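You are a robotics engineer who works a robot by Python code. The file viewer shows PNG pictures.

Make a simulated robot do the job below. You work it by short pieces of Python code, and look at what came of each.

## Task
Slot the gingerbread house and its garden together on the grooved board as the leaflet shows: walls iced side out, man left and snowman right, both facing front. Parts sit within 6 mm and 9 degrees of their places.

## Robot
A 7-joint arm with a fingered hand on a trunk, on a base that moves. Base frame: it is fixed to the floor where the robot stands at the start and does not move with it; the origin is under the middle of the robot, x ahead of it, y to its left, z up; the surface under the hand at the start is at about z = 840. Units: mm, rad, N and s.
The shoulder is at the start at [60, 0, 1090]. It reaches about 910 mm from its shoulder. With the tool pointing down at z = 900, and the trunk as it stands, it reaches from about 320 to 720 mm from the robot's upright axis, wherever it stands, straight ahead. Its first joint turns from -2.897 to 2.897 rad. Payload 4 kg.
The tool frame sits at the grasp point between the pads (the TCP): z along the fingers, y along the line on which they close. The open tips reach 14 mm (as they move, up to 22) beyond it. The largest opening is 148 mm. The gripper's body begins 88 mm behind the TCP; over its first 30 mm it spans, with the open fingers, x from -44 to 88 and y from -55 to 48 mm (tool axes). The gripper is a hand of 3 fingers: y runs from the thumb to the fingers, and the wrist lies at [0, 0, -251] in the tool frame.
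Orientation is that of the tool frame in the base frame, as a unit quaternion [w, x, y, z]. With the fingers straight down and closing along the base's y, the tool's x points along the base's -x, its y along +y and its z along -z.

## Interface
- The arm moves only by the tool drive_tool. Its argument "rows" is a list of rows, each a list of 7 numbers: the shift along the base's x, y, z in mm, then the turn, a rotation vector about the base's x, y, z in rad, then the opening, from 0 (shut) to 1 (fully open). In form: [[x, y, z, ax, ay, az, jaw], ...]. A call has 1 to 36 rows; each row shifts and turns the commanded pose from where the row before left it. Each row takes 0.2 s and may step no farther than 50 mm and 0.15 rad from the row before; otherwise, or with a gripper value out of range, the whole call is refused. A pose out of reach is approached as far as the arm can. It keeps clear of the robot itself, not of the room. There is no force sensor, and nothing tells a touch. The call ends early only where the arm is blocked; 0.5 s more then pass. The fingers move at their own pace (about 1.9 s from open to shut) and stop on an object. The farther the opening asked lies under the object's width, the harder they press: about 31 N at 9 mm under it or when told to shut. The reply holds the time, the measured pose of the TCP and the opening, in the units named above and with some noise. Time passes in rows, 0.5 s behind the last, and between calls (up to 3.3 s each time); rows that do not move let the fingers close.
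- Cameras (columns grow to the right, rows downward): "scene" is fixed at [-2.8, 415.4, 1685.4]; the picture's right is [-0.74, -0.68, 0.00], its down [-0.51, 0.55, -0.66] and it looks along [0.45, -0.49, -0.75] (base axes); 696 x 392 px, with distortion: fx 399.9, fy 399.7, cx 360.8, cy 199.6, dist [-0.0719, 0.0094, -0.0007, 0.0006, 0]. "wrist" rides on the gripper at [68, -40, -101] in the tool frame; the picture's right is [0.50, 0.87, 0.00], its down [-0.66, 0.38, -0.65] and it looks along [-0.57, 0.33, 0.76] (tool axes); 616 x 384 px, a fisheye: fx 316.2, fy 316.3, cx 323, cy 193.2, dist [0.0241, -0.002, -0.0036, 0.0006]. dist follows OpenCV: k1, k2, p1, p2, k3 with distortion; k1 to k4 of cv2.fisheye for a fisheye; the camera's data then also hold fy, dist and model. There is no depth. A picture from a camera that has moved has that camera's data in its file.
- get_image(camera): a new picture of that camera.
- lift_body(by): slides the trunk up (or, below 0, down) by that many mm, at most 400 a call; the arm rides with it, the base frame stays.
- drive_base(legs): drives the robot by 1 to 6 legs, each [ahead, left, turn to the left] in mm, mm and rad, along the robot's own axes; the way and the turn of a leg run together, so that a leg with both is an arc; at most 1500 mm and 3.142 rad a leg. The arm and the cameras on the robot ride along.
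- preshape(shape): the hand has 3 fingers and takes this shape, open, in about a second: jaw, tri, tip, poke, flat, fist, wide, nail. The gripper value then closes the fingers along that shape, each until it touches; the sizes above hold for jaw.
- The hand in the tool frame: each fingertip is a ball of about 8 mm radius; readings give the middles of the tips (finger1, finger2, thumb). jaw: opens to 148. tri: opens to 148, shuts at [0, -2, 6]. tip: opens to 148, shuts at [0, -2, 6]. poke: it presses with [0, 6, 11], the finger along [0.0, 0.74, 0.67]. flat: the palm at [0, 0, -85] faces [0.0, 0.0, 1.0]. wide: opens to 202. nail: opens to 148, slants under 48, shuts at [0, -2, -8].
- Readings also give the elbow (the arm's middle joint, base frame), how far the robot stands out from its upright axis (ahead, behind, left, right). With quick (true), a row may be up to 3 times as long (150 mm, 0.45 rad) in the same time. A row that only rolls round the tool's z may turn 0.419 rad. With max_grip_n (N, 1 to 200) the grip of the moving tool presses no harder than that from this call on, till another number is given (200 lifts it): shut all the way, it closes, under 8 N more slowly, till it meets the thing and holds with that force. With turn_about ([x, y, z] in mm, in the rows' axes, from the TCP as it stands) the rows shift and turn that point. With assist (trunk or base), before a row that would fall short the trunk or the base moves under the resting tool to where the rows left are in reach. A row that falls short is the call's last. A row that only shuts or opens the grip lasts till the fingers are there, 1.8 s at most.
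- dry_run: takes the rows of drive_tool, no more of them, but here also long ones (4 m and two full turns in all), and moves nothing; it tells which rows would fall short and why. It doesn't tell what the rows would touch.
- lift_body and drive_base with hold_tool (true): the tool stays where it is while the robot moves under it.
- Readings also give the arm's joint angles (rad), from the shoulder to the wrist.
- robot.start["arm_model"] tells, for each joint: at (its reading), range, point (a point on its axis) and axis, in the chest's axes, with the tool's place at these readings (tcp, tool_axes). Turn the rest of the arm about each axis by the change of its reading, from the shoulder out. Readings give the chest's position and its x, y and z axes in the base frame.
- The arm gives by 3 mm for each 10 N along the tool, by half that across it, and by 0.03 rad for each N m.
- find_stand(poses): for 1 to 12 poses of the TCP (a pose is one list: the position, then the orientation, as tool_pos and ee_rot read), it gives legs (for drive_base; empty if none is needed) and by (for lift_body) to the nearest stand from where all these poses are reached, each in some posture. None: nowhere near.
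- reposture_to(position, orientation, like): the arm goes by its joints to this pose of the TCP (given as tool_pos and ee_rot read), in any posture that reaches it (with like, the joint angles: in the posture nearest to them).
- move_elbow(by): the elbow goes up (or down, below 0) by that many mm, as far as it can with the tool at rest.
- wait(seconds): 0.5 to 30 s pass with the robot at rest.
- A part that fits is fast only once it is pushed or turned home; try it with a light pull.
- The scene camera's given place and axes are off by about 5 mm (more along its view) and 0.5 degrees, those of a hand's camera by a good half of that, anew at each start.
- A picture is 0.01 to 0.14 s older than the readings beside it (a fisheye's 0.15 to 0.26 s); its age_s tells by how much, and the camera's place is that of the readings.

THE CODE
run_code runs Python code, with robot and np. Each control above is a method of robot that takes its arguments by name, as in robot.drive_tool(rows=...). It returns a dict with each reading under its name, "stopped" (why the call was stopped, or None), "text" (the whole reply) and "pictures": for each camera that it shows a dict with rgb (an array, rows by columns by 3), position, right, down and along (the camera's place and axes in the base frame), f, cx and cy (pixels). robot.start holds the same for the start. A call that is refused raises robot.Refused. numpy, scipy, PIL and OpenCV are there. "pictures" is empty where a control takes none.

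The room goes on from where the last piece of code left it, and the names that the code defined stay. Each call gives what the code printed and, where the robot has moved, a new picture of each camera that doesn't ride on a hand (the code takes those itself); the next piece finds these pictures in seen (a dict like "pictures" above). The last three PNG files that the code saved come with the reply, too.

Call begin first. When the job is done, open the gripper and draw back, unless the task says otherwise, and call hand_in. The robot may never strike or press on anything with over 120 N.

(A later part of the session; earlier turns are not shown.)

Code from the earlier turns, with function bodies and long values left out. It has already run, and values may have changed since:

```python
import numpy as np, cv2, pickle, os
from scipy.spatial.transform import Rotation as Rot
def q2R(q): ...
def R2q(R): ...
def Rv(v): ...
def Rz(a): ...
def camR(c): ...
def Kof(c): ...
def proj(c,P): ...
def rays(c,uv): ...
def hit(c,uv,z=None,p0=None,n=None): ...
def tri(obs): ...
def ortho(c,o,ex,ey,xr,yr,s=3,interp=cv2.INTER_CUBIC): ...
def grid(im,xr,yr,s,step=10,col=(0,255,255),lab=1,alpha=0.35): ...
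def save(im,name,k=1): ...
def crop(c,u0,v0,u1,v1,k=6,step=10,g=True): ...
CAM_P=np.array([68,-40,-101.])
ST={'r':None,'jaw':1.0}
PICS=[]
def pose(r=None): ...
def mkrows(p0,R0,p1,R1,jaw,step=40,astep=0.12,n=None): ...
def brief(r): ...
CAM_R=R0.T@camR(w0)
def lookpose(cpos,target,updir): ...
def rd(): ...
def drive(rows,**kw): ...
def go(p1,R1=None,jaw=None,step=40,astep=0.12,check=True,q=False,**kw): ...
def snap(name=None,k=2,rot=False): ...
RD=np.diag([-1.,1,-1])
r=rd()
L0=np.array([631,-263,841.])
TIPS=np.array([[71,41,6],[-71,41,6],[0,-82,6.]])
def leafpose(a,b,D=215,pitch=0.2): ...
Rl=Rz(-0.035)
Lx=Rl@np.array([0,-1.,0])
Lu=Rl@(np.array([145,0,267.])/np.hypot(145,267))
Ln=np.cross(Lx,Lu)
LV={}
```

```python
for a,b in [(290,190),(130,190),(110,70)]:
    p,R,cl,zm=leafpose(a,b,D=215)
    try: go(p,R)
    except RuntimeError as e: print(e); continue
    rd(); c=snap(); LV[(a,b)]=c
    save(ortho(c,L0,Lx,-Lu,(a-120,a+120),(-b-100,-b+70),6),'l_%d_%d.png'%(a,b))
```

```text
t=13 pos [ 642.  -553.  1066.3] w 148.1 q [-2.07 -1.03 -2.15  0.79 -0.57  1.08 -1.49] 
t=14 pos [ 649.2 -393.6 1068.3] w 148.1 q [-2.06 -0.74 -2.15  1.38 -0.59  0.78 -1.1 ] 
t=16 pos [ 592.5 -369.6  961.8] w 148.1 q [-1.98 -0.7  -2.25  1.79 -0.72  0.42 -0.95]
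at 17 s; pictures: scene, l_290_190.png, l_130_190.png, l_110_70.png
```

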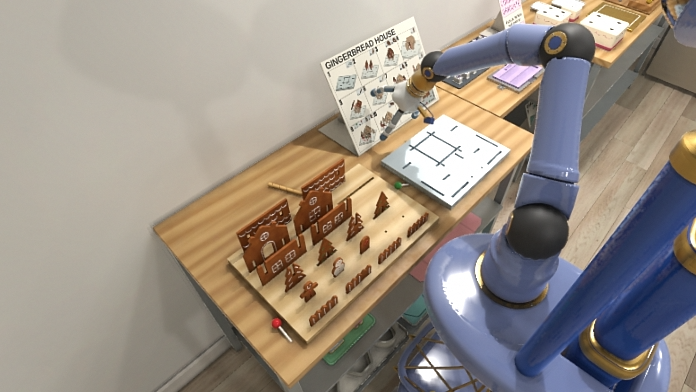

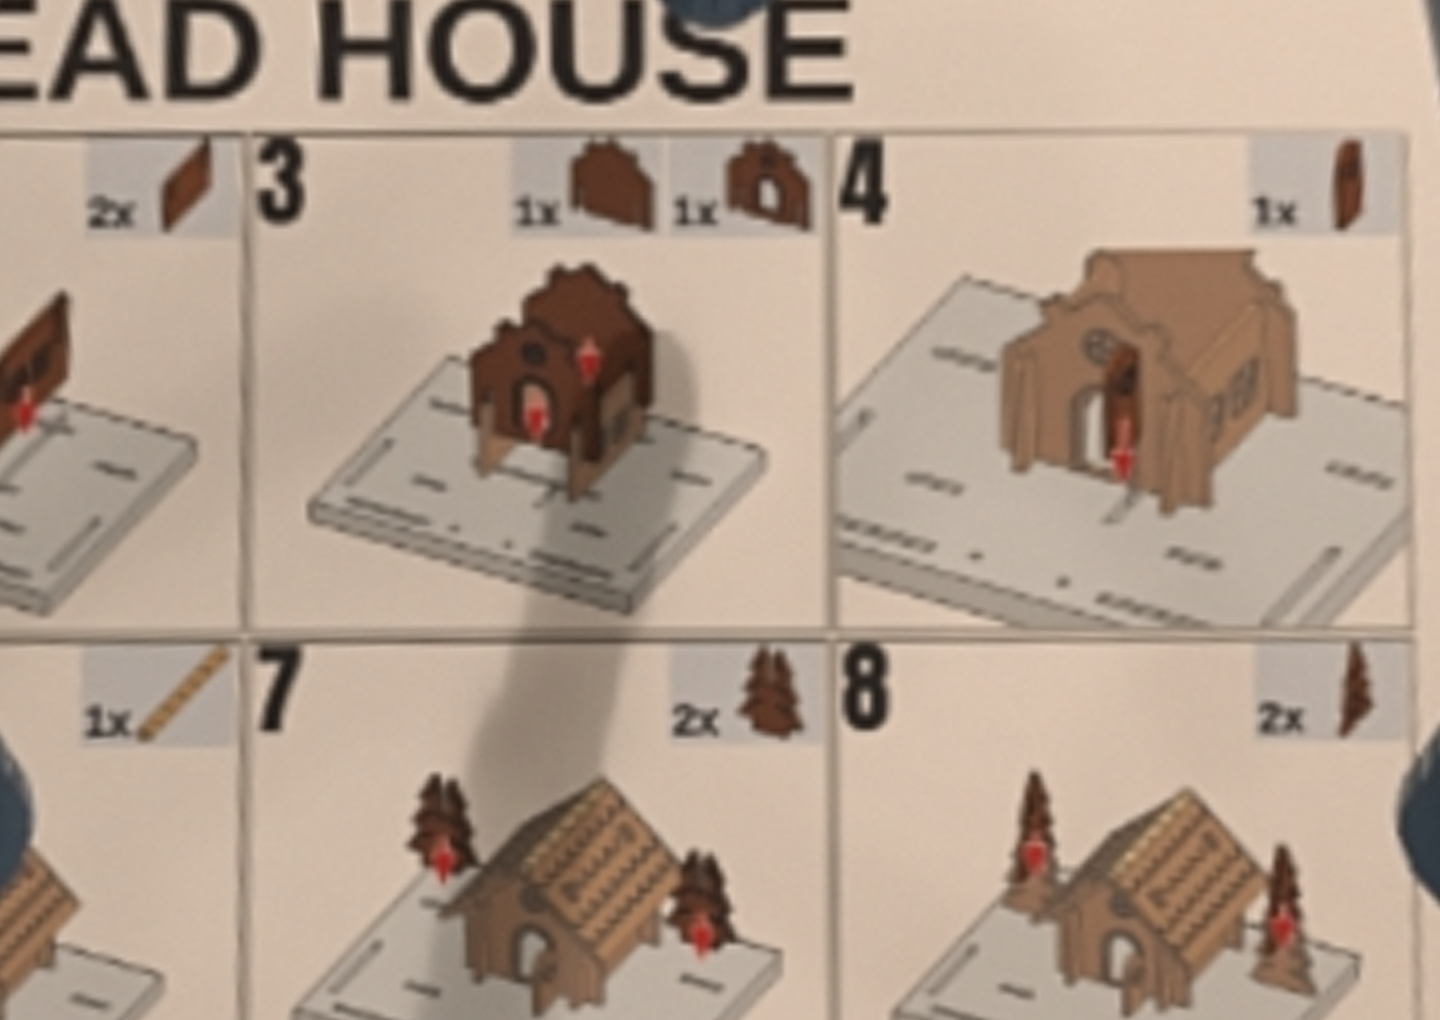

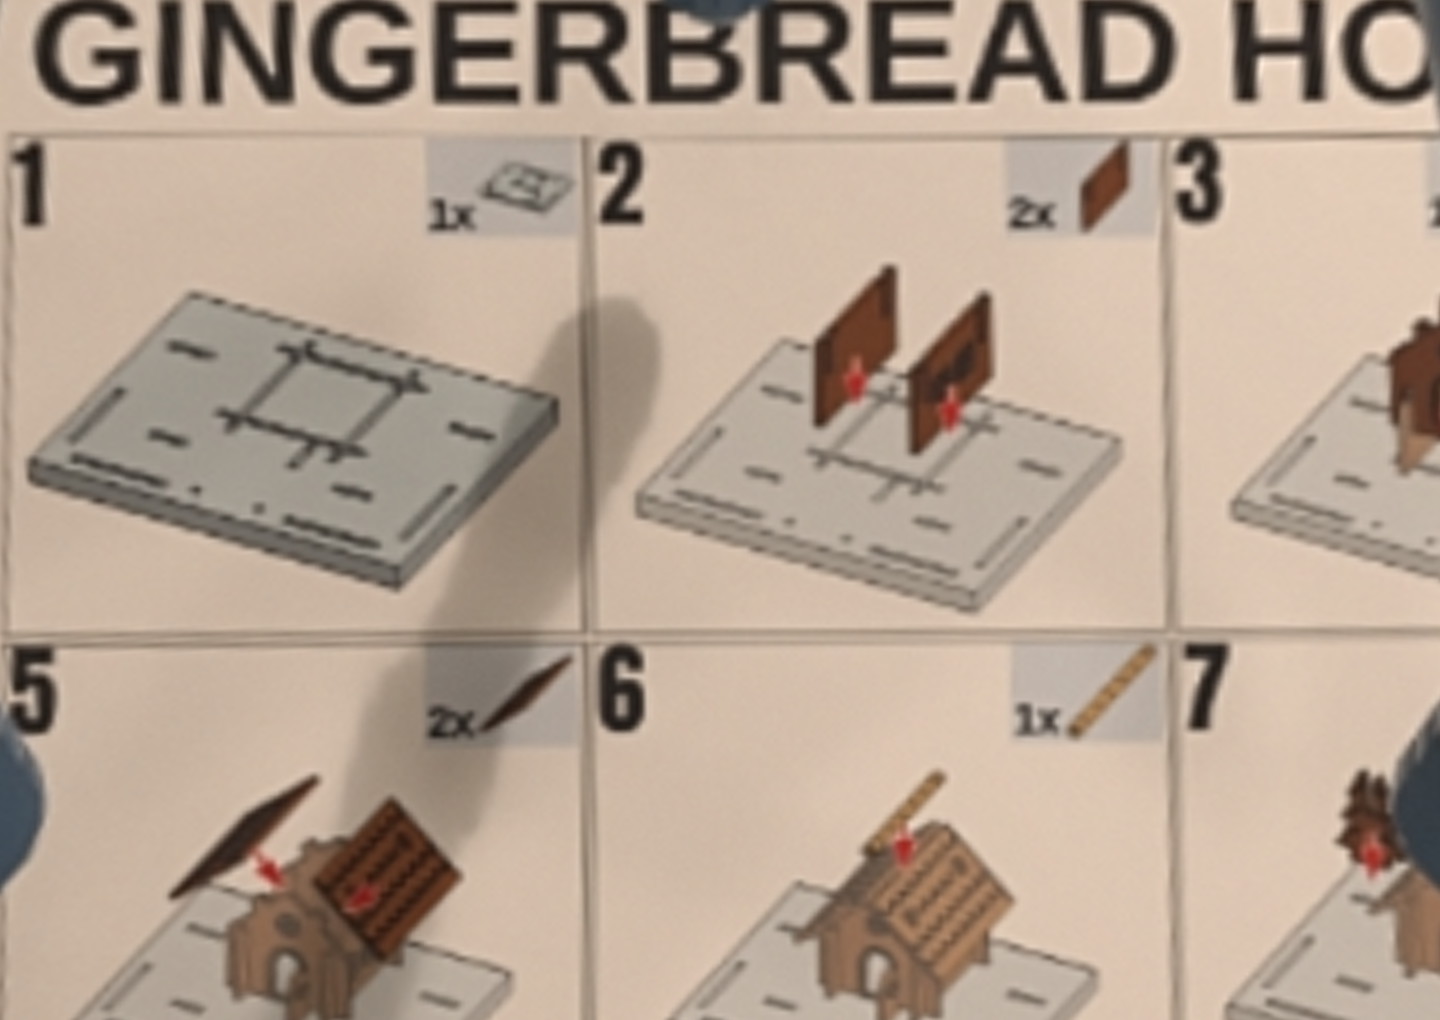

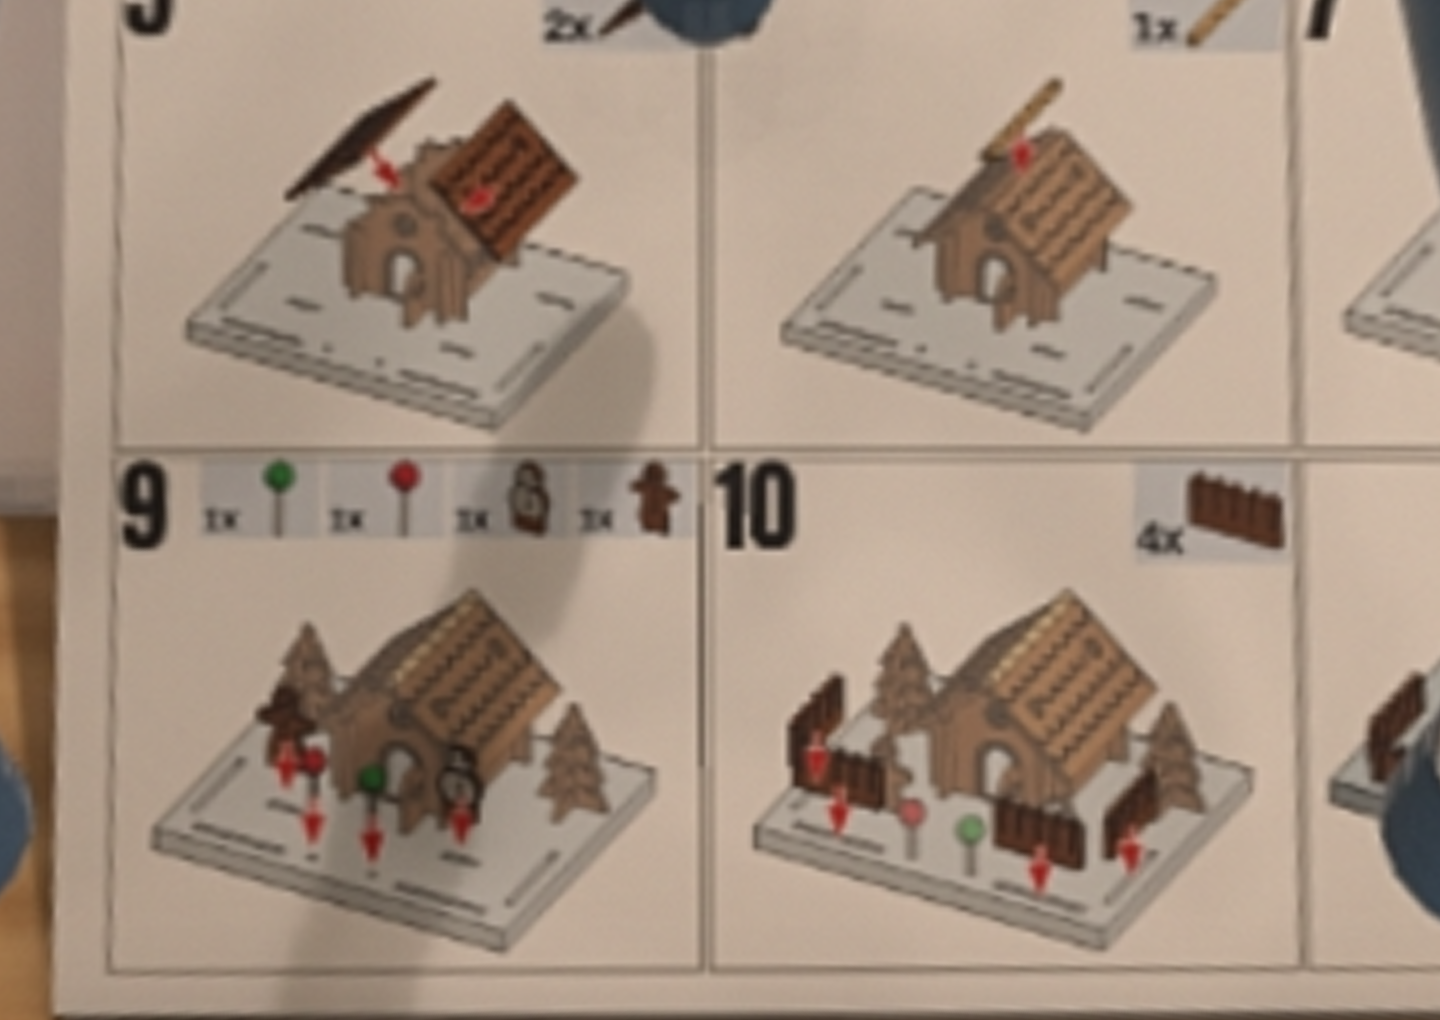

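```python
go([480,-400,1020],Rz(0.52)@RD)
p,R=lookpose(np.array([400,-440,1110.]),[460,-440,855],[-1,0,0]); print(p,R)
go(p,R); robot.wait(seconds=1)
import time
t0=time.time(); cs=[snap() for i in range(8)]; print(time.time()-t0)
print(np.array([c['position'] for c in cs]))
np.set_printoptions(precision=4)
print(np.array([c['along'] for c in cs]))
rs=[rd() for i in range(6)]
print(np.array([r['tool_pos'] for r in rs])); print(np.array([r['ee_rot'] for r in rs])); print(np.array([r['joint angles'] for r in rs]))
print([r['clock'] for r in rs])
np.set_printoptions(precision=2)
save(cs[0]['rgb'],'w.png',2)
print(np.std([c['rgb'].astype(float) for c in cs],axis=0).mean())
```

```text
t=20 pos [ 479.8 -401.7 1020.1] w 148.1 q [-1.85 -0.79 -1.95  1.52 -0.75  1.34 -2.12] 
[ 422.96 -439.54  983.91] [[-0.77  0.44 -0.46]
 [ 0.5   0.87 -0.  ]
 [ 0.4  -0.23 -0.89]]
t=22 pos [ 422.4 -439.9  981.3] w 148.1 q [-2.13 -0.92 -2.29  1.25 -0.75  1.73 -1.21] 
6.634071588516235
[[ 399.8 -439.2 1106.9]
 [ 399.8 -439.2 1106.9]
 [ 399.8 -439.2 1106.9]
 [ 399.8 -439.2 1106.9]
 [ 399.8 -439.2 1106.9]
 [ 399.8 -439.2 1106.9]
 [ 399.8 -439.2 1106.9]
 [ 399.8 -439.2 1106.9]]
[[ 0.2303  0.0012 -0.9731]
 [ 0.2303  0.0012 -0.9731]
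 [ 0.2303  0.0012 -0.9731]
 [ 0.2303  0.0012 -0.9731]
 [ 0.2303  0.0012 -0.9731]
 [ 0.2303  0.0012 -0.9731]
 [ 0.2303  0.0012 -0.9731]
 [ 0.2303  0.0012 -0.9731]]
[[ 422.5 -439.7  981.5]
 [ 422.5 -439.7  981.5]
 [ 422.5 -439.7  981.5]
 [ 422.5 -439.7  981.5]
 [ 422.5 -439.7  981.5]
 [ 422.5 -439.7  981.5]]
[[-0.229  0.25   0.938 -0.063]
 [-0.229  0.25   0.938 -0.063]
 [-0.229  0.25   0.938 -0.063]
 [-0.229  0.25   0.938 -0.063]
 [-0.229  0.25   0.938 -0.063]
 [-0.229  0.25   0.938 -0.063]]
[[-2.129 -0.92  -2.293  1.25  -0.754  1.733 -1.208]
 [-2.129 -0.92  -2.293  1.25  -0.754  1.733 -1.208]
 [-2.129 -0.92  -2.293  1.25  -0.754  1.733 -1.208]
 [-2.129 -0.92  -2.293  1.25  -0.754  1.733 -1.208]
 [-2.129 -0.92  -2.293  1.25  -0.754  1.733 -1.208]
 [-2.129 -0.92  -2.293  1.25  -0.754  1.733 -1.208]]
[23.6, 24.1, 24.6, 25.1, 25.7, 26.2]
6.418441420507448
at 26 s; pictures: scene, w.png
```

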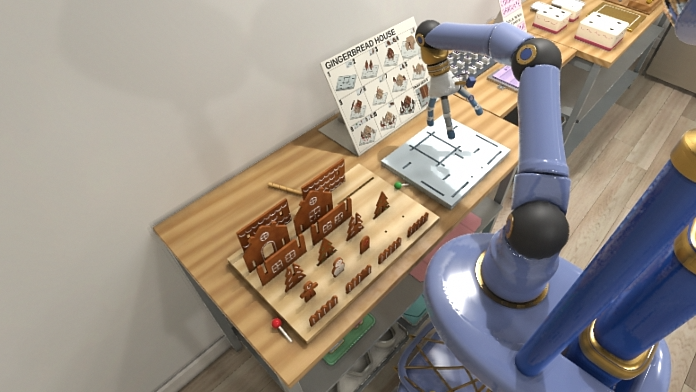

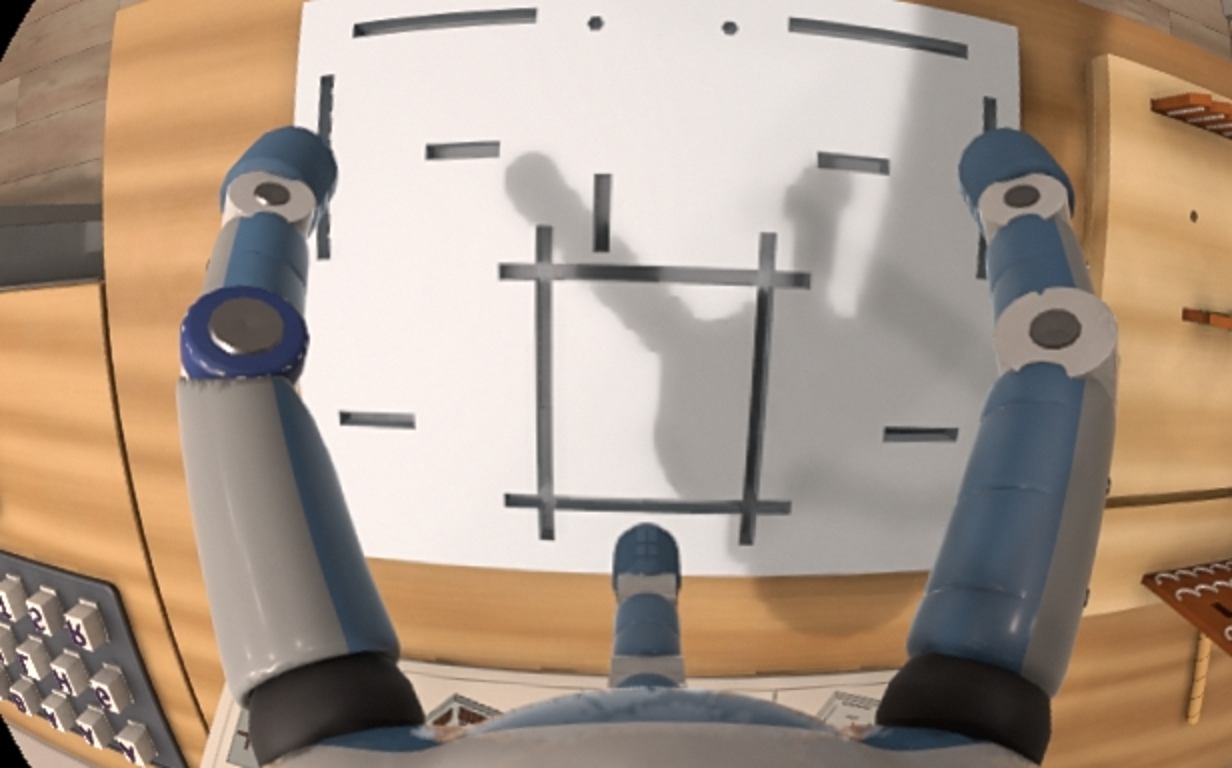

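```python
def shot(name=None,k=2,rot=False,w=0.6):
    r=robot.wait(seconds=w); ST['r']=r
    c=snap(name,k,rot); c['tp'],c['tR']=pose(r); c['q']=np.array(r['joint angles']); c['grip']=r['grip_width']; c['tips']=np.array(r['fingertips']); c['chest']=np.array(r['chest position']); c['chestR']=np.array(r['chest axes']).T
    return c
CAL=[shot()]
def downpose(yaw): return Rz(yaw)@RD
plan=[]
BC=np.array([440,-440,855.])
# tool straight down, camera aimed at the board, various yaws
for yaw,h,tx,ty in [(0.5,130,440,-440),(0.0,90,470,-440),(-0.6,130,440,-440),(-1.57,90,470,-440),(-1.57,150,420,-440),(-0.8,60,400,-400),(0.5,60,400,-480),(1.2,130,440,-440),(1.57,80,470,-440),(2.1,130,440,-440),(2.6,100,440,-440),(3.14,80,440,-440)]:
    R=downpose(yaw); al=R@CAM_R[:,2]; T=np.array([tx,ty,855.]); C=T-al*((h+101)/-al[2]); plan.append((C-R@CAM_P,R))
for p,R in plan:
    try: go(p,R)
    except RuntimeError as e: print('skip',p,str(e)[:200]); continue
    CAL.append(shot())
for c in CAL: print(c['id'],c['tR'].T@(np.array(c['position'])-c['tp']), np.degrees(Rot.from_matrix((c['tR']@CAM_R).T@camR(c)).as_rotvec()))
def sheet(cs,name,n=3,k=1):
    ims=[c['rgb'] for c in cs]
    while len(ims)%n: ims.append(np.zeros_like(ims[0]))
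    save(np.vstack([np.hstack(ims[i:i+n]) for i in range(0,len(ims),n)]),name,k)
sheet(CAL,'sheet.png')
```

```text
t=29 pos [ 375.  -542.6  984.1] w 148.1 q [-1.52 -0.93 -1.9   1.49 -0.89  1.36 -2.38] 
t=31 pos [ 394.3 -483.9  946.3] w 148.1 q [-1.61 -0.85 -2.01  1.68 -0.83  1.17 -1.75] 
t=34 pos [ 320.1 -430.6  983.5] w 148.1 q [-1.33 -0.52 -1.92  2.   -0.57  1.02 -1.29] 
t=36 pos [ 425.1 -365.6  946.9] w 148.1 q [-1.89 -0.57 -2.23  1.89 -0.56  0.96 -0.07] 
t=38 pos [ 351.1 -319.1 1005.1] w 148.1 q [-1.49 -0.22 -1.92  2.13 -0.25  0.95 -0.3 ] 
t=40 pos [ 342.1 -384.1  914.5] w 148.1 q [-1.54 -0.6  -2.05  2.13 -0.72  0.85 -0.84] 
t=44 pos [ 368.7 -529.7  914.1] w 148.1 q [-1.51 -1.01 -1.95  1.63 -0.99  1.22 -2.29] 
t=46 pos [ 459.7 -559.8  985.3] w 148.1 q [-1.77 -1.29 -1.56  1.11 -1.32  1.71 -3.01] 
skip [ 508.65 -507.71  935.  ] would fall short: row 1, 2, 3, 4 (row 1: joint 2, 7 at its end (1 is at the shoulder); short by 9.0 mm and 0.052 rad; another posture of the arm reaches the last pose; with assist the robot looks for 
skip [ 545.26 -500.26  985.  ] would fall short: row 1, 2, 3, 4, 5, 6, 7, 8 (row 1: joint 7 at its end (1 is at the shoulder); short by 11.0 mm and 0.087 rad; another posture of the arm reaches the last pose; with assist the robot 
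skip [ 535.27 -442.    955.  ] would fall short: row 1, 2, 3, 4, 5, 6, 7, 8, 9, 10, 11, 12 (row 1: joint 2, 7 at its end (1 is at the shoulder); short by 9.0 mm and 0.087 rad; another posture of the arm reaches the last pose; with 
skip [ 507.74 -401.41  935.  ] would fall short: row 1, 2, 3, 4, 5, 6, 7, 8, 9, 10, 11, 12, 13, 14, 15, 16, 17 (row 1: joint 2, 7 at its end (1 is at the shoulder); short by 6.0 mm and 0.087 rad; another posture of the arm reaches 
16 [  67.67  -38.76 -100.67] [0.1  0.09 0.02]
17 [  68.46  -39.6  -100.5 ] [-0.1  -0.08 -0.01]
18 [  67.24  -38.5  -101.31] [ 0.2  -0.16 -0.24]
19 [  69.12  -39.77 -101.06] [ 0.18 -0.19 -0.08]
20 [  68.85  -38.55 -101.25] [ 0.15 -0.12 -0.36]
21 [  68.64  -38.04 -101.05] [ 0.2  -0.18 -0.12]
22 [  69.22  -37.72 -101.75] [ 0.07 -0.1  -0.11]
23 [  66.46  -39.67 -100.  ] [ 0.04 -0.08 -0.11]
24 [  68.21  -39.15 -100.84] [ 0.02 -0.14 -0.2 ]
at 46 s; pictures: scene, sheet.png
```

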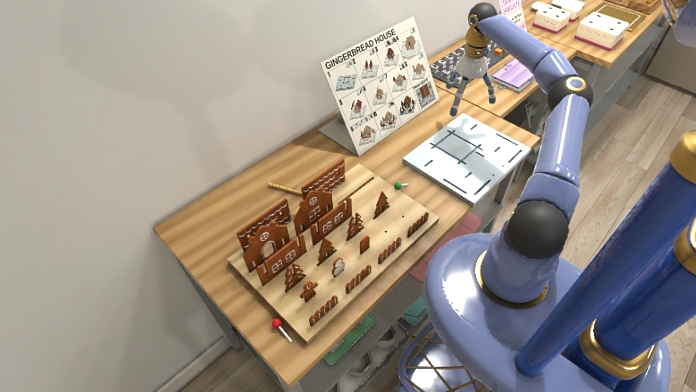

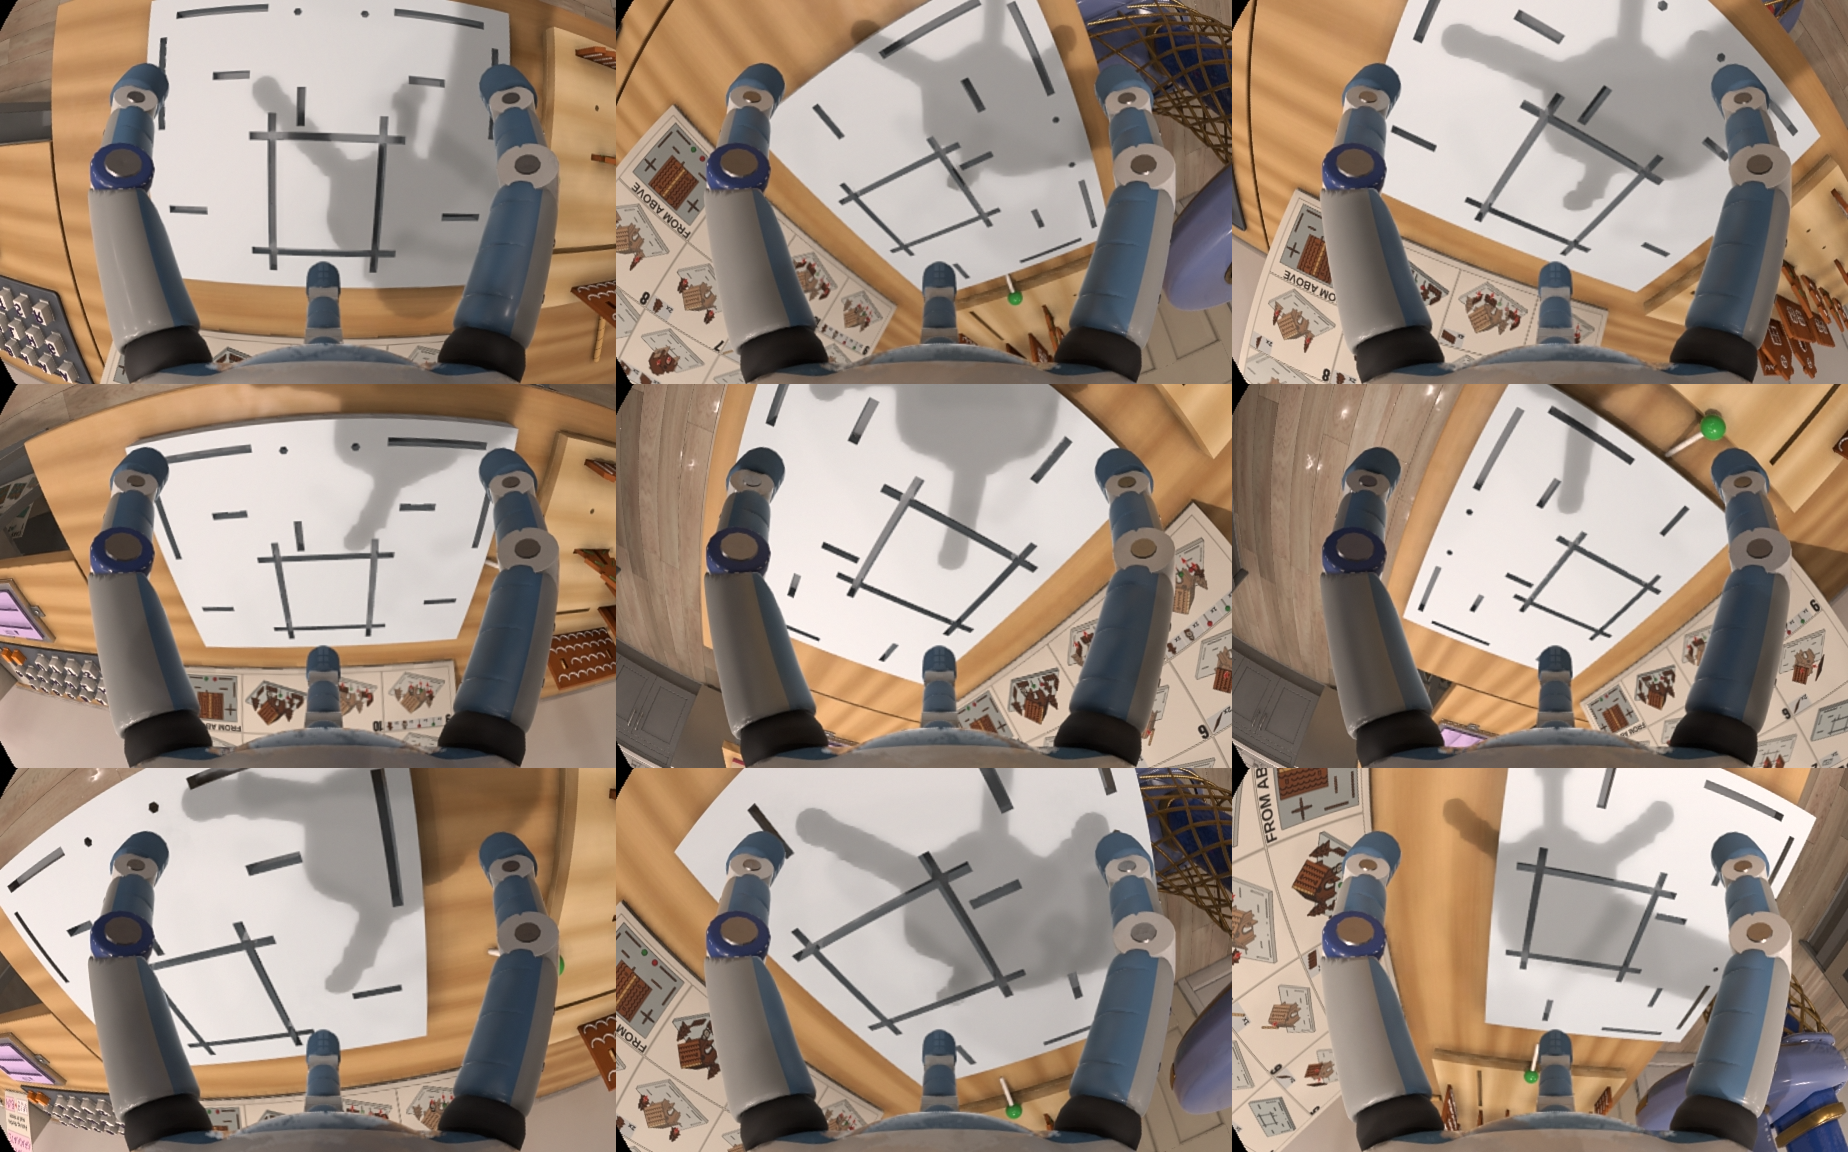

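```python
ims=[]
for c in CAL:
    im=ortho(c,[0,0,856],[0,-1,0],[-1,0,0],(200,720),(-620,-240),1.15)
    ims.append(dict(rgb=grid(im,(200,720),(-620,-240),1.15,50)))
sheet(ims,'sheet.png')
for c in CAL: print(c['id'],c['tp'],c['chest'])
print(ST['r']['text'])
```

```text
16 [ 422.5 -439.7  981.5] [  -3.3 -141.5 1090. ]
17 [ 374.8 -543.   983.8] [  -3.3 -141.5 1090. ]
18 [ 394.4 -484.1  946.3] [  -3.6 -140.7 1090.3]
19 [ 320.3 -430.7  983.4] [  -3.6 -140.7 1090.8]
20 [ 425.1 -365.7  946.9] [  -3.2 -141.1 1088.8]
21 [ 350.9 -318.9 1005.3] [  -3.2 -141.1 1088.8]
22 [ 342.1 -384.2  914.6] [  -2.9 -140.4 1090.7]
23 [ 368.5 -529.7  914.1] [  -2.9 -140.4 1090.7]
24 [ 459.8 -560.2  985. ] [  -2.9 -140.5 1090.9]
clock: 46.4
tool_pos: [459.8, -560.2, 985.0]
ee_rot: [0.0, -0.562, 0.827, 0.001]
grip_width: 148.1
shape: jaw
fingertips: [[70.9, 40.9, 5.9], [-71.4, 40.9, 5.8], [-0.1, -81.4, 5.7]]
joint angles: [-1.773, -1.288, -1.564, 1.108, -1.318, 1.703, -3.005]
elbow: [158.7, -446.8, 1185.1]
trunk travel left (down, up): [-525.0, 65.0]
robot x, y, heading: [-2.6, -141.7, 0.003]
stands out: [549.0, 289.0, 296.0, 527.0]
chest position: [-2.9, -140.5, 1090.9]
chest axes: [[1.0, 0.0013, 0.0], [-0.0013, 1.0, 0.0001], [0.0001, -0.0001, 1.0]]
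at 46 s; pictures: sheet.png
```

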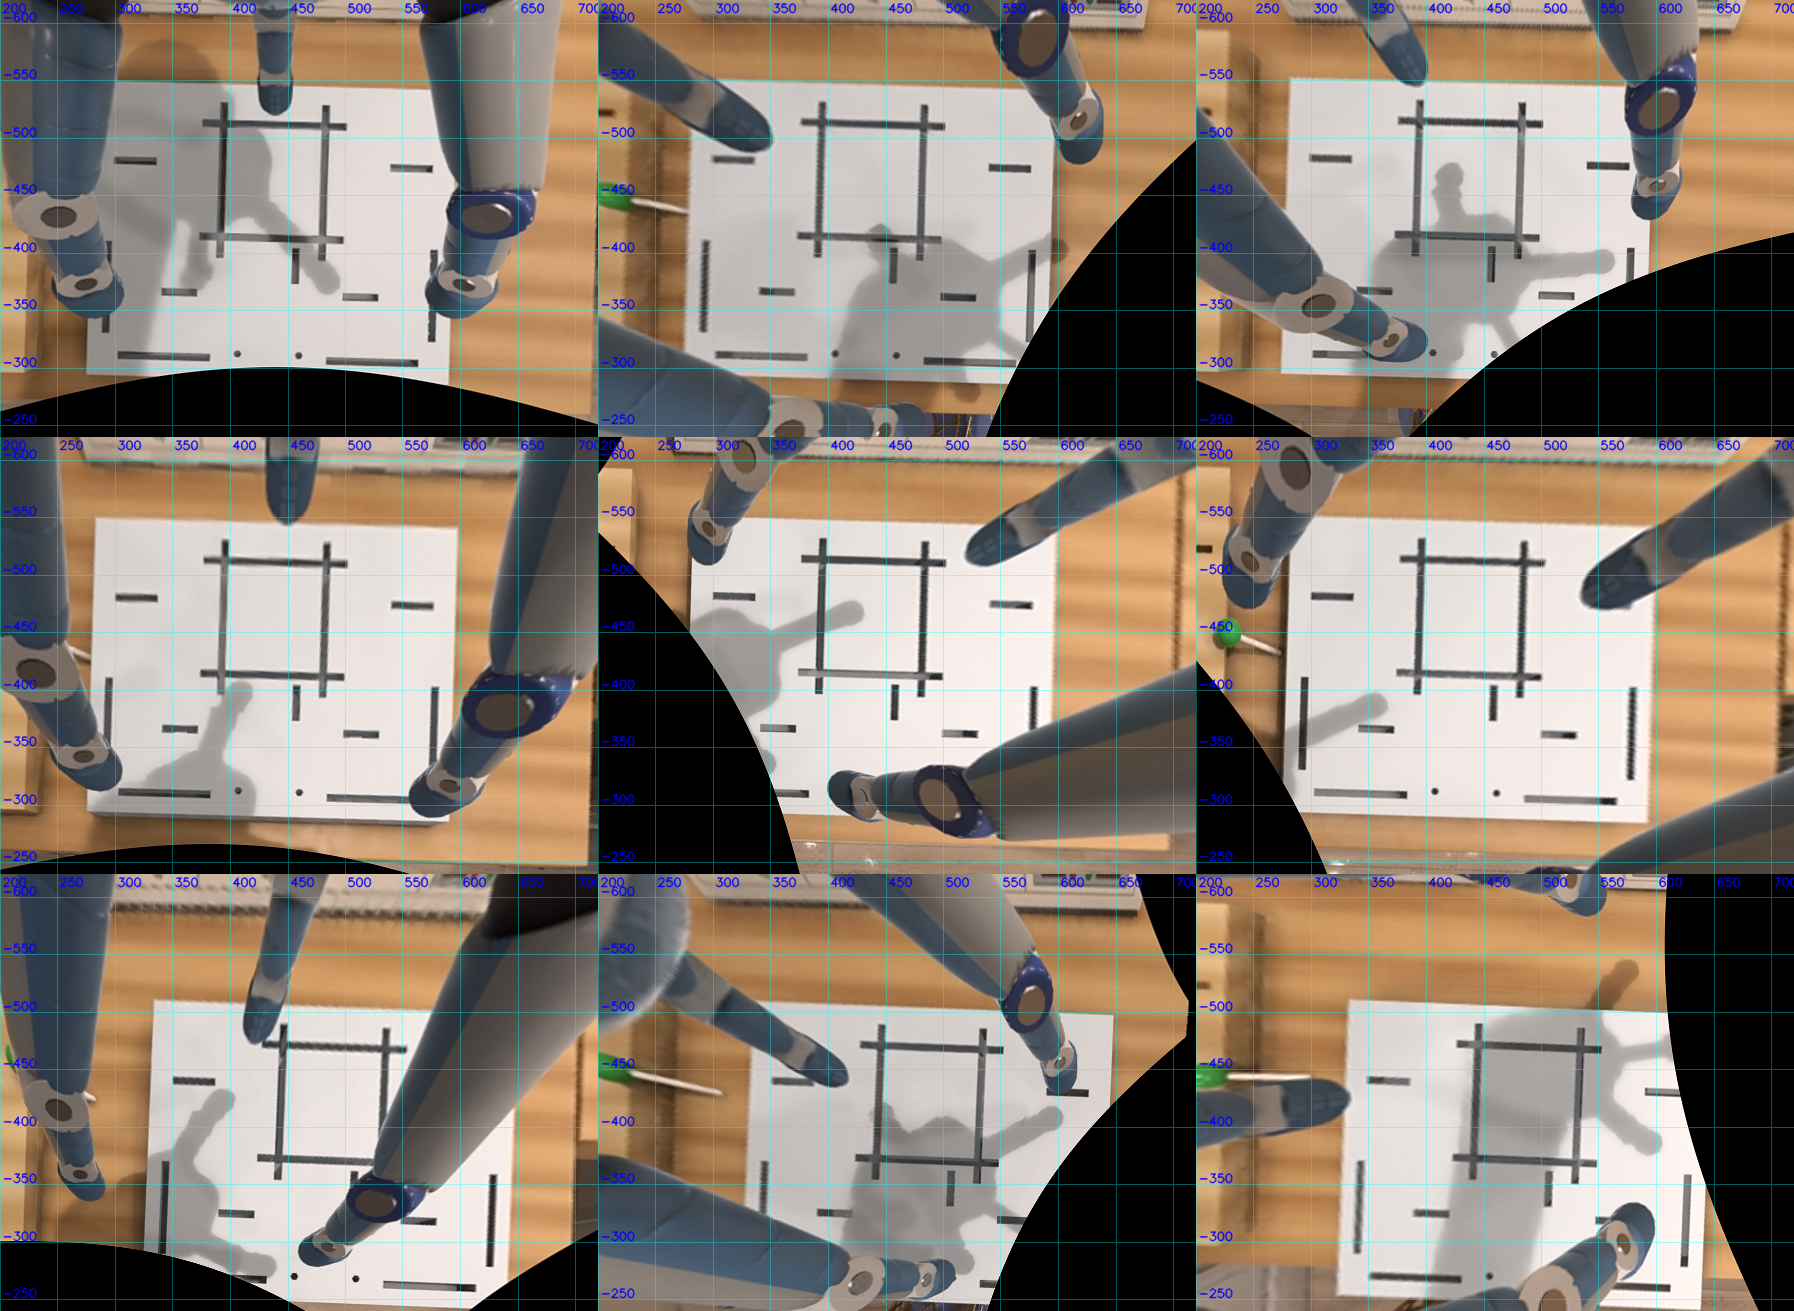

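```python
def goyaw(p,yaw,R1=None,jaw=None,q=False):
    # turns about the vertical by the stated (unwrapped) yaw
    p0,R0=pose(); y0=ST['yaw']; R1=downpose(yaw) if R1 is None else R1
    n=int(np.ceil(abs(yaw-y0)/2.0)); n=max(n,1)
    for i in range(1,n):
        f=i/n; go(p0+(np.array(p)-p0)*f,downpose(y0+(yaw-y0)*f),jaw=jaw,q=True,astep=0.14); ST['yaw']=y0+(yaw-y0)*f
    r=go(p,R1,jaw=jaw,q=q,astep=0.14); ST['yaw']=yaw; return r
ST['yaw']=1.2
plan=[]
for yaw,h,tx,ty in [(0.0,110,400,-490),(-0.52,170,400,-490),(-1.57,100,420,-490),(-2.3,110,400,-490),(-3.14,100,400,-490),(-3.14,150,380,-450),(-3.8,120,390,-490),(-4.3,110,400,-470)]:
    R=downpose(yaw); al=R@CAM_R[:,2]; T=np.array([tx,ty,855.]); C=T-al*((h+101)/-al[2]); plan.append((C-R@CAM_P,yaw))
for p,yaw in plan:
    try: goyaw(p,yaw)
    except RuntimeError as e: print('skip',p,str(e)[:200]); continue
    CAL.append(shot())
ims=[]
for c in CAL[8:]:
    im=ortho(c,[0,0,856],[0,-1,0],[-1,0,0],(200,720),(-590,-210),1.15)
    ims.append(dict(rgb=grid(im,(200,720),(-590,-210),1.15,50)))
sheet(ims,'sheet.png')
```

```text
t=49 pos [ 309.5 -542.7  967.6] w 148.1 q [-1.26 -1.11 -1.63  1.7  -1.12  1.46 -1.79] 
t=50 pos [ 242.7 -490.4 1022.7] w 148.1 q [-0.97 -0.93 -1.46  1.93 -0.94  1.43 -1.3 ] 
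t=53 pos [ 372.6 -406.7  957.1] w 148.1 q [-1.5  -0.75 -1.85  1.95 -0.82  1.11  0.  ] 
t=55 pos [ 422.3 -387.4  963. ] w 148.1 q [-1.74 -0.68 -2.04  1.83 -0.69  1.09  0.7 ] 
t=58 pos [ 481.8 -442.   956.9] w 148.1 q [-1.95 -0.81 -2.22  1.5  -0.68  1.17  1.42] 
t=59 pos [ 500.4 -381.4 1003.3] w 148.1 q [-2.02 -0.72 -2.16  1.51 -0.62  1.25  1.51] 
t=61 pos [ 501.3 -504.7  975.5] w 148.1 q [-1.98 -0.96 -2.19  1.17 -0.75  1.36  1.95] 
t=63 pos [ 484.9 -533.1  964.5] w 148.1 q [-1.95 -0.98 -2.21  1.14 -0.74  1.36  2.37]
at 63 s; pictures: scene, sheet.png
```

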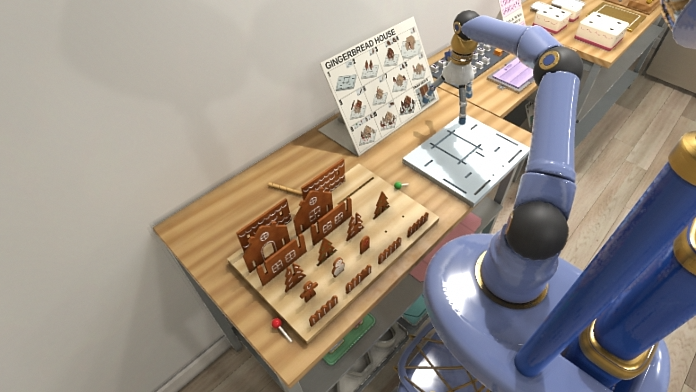

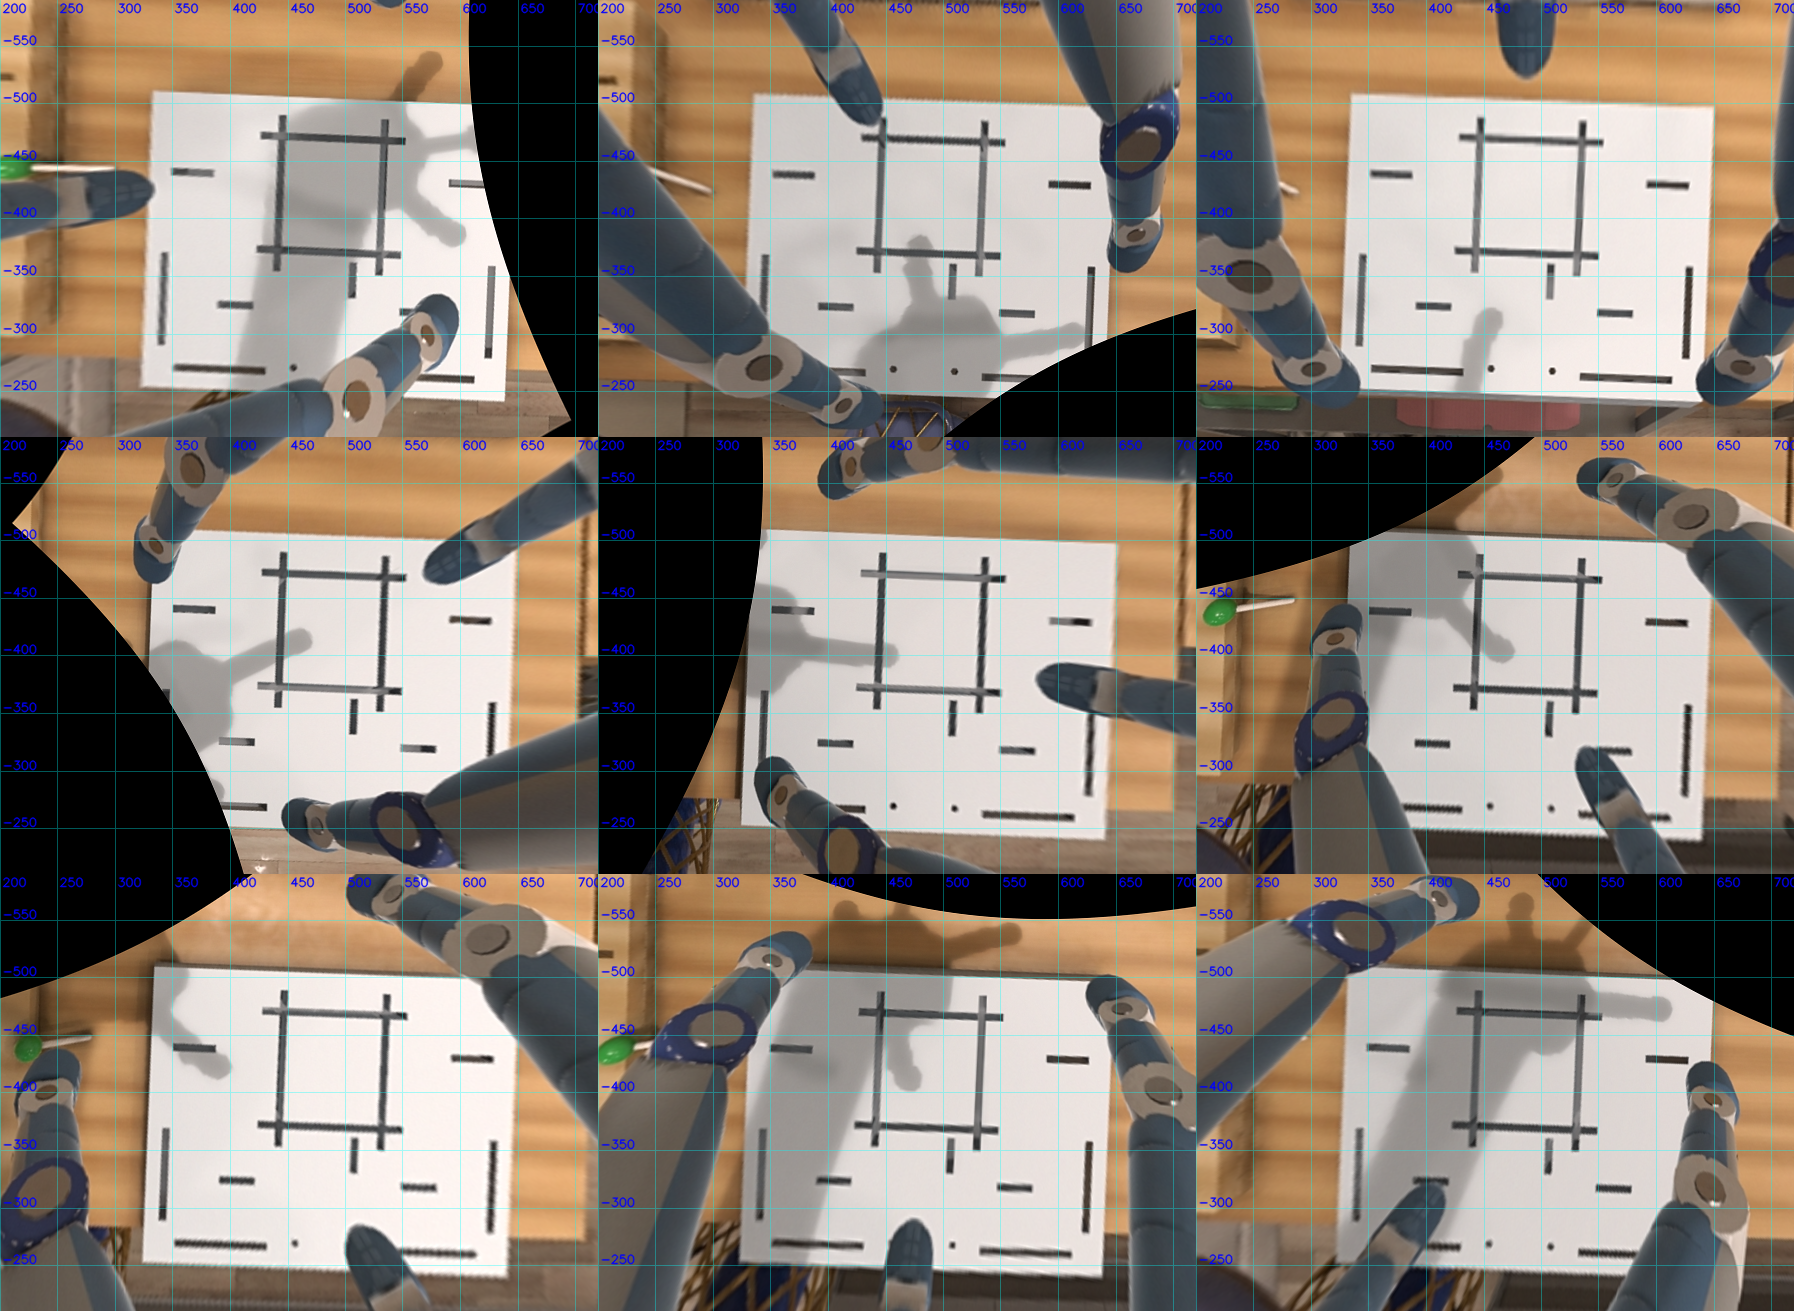

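```python
def bframe(x,y,z,a):
    R=np.array([[0,1,0],[-1,0,0],[0,0,1.]]); return np.array([x,y,z],float), Rz(a)@R
BA=bframe(418,-436,856,-0.024); BB=bframe(375,-485,856,-0.034)
# finger mask for the open jaw
allw=np.array([c['rgb'] for c in CAL]).astype(float)
c=CAL[10]
im=ortho(c,BB[0],BB[1][:,0],-BB[1][:,1],(-175,175),(-140,140),4.5)
save(grid(im,(-175,175),(-140,140),4.5,10,alpha=0.25),'o.png')
```

```text
at 63 s; pictures: o.png
```

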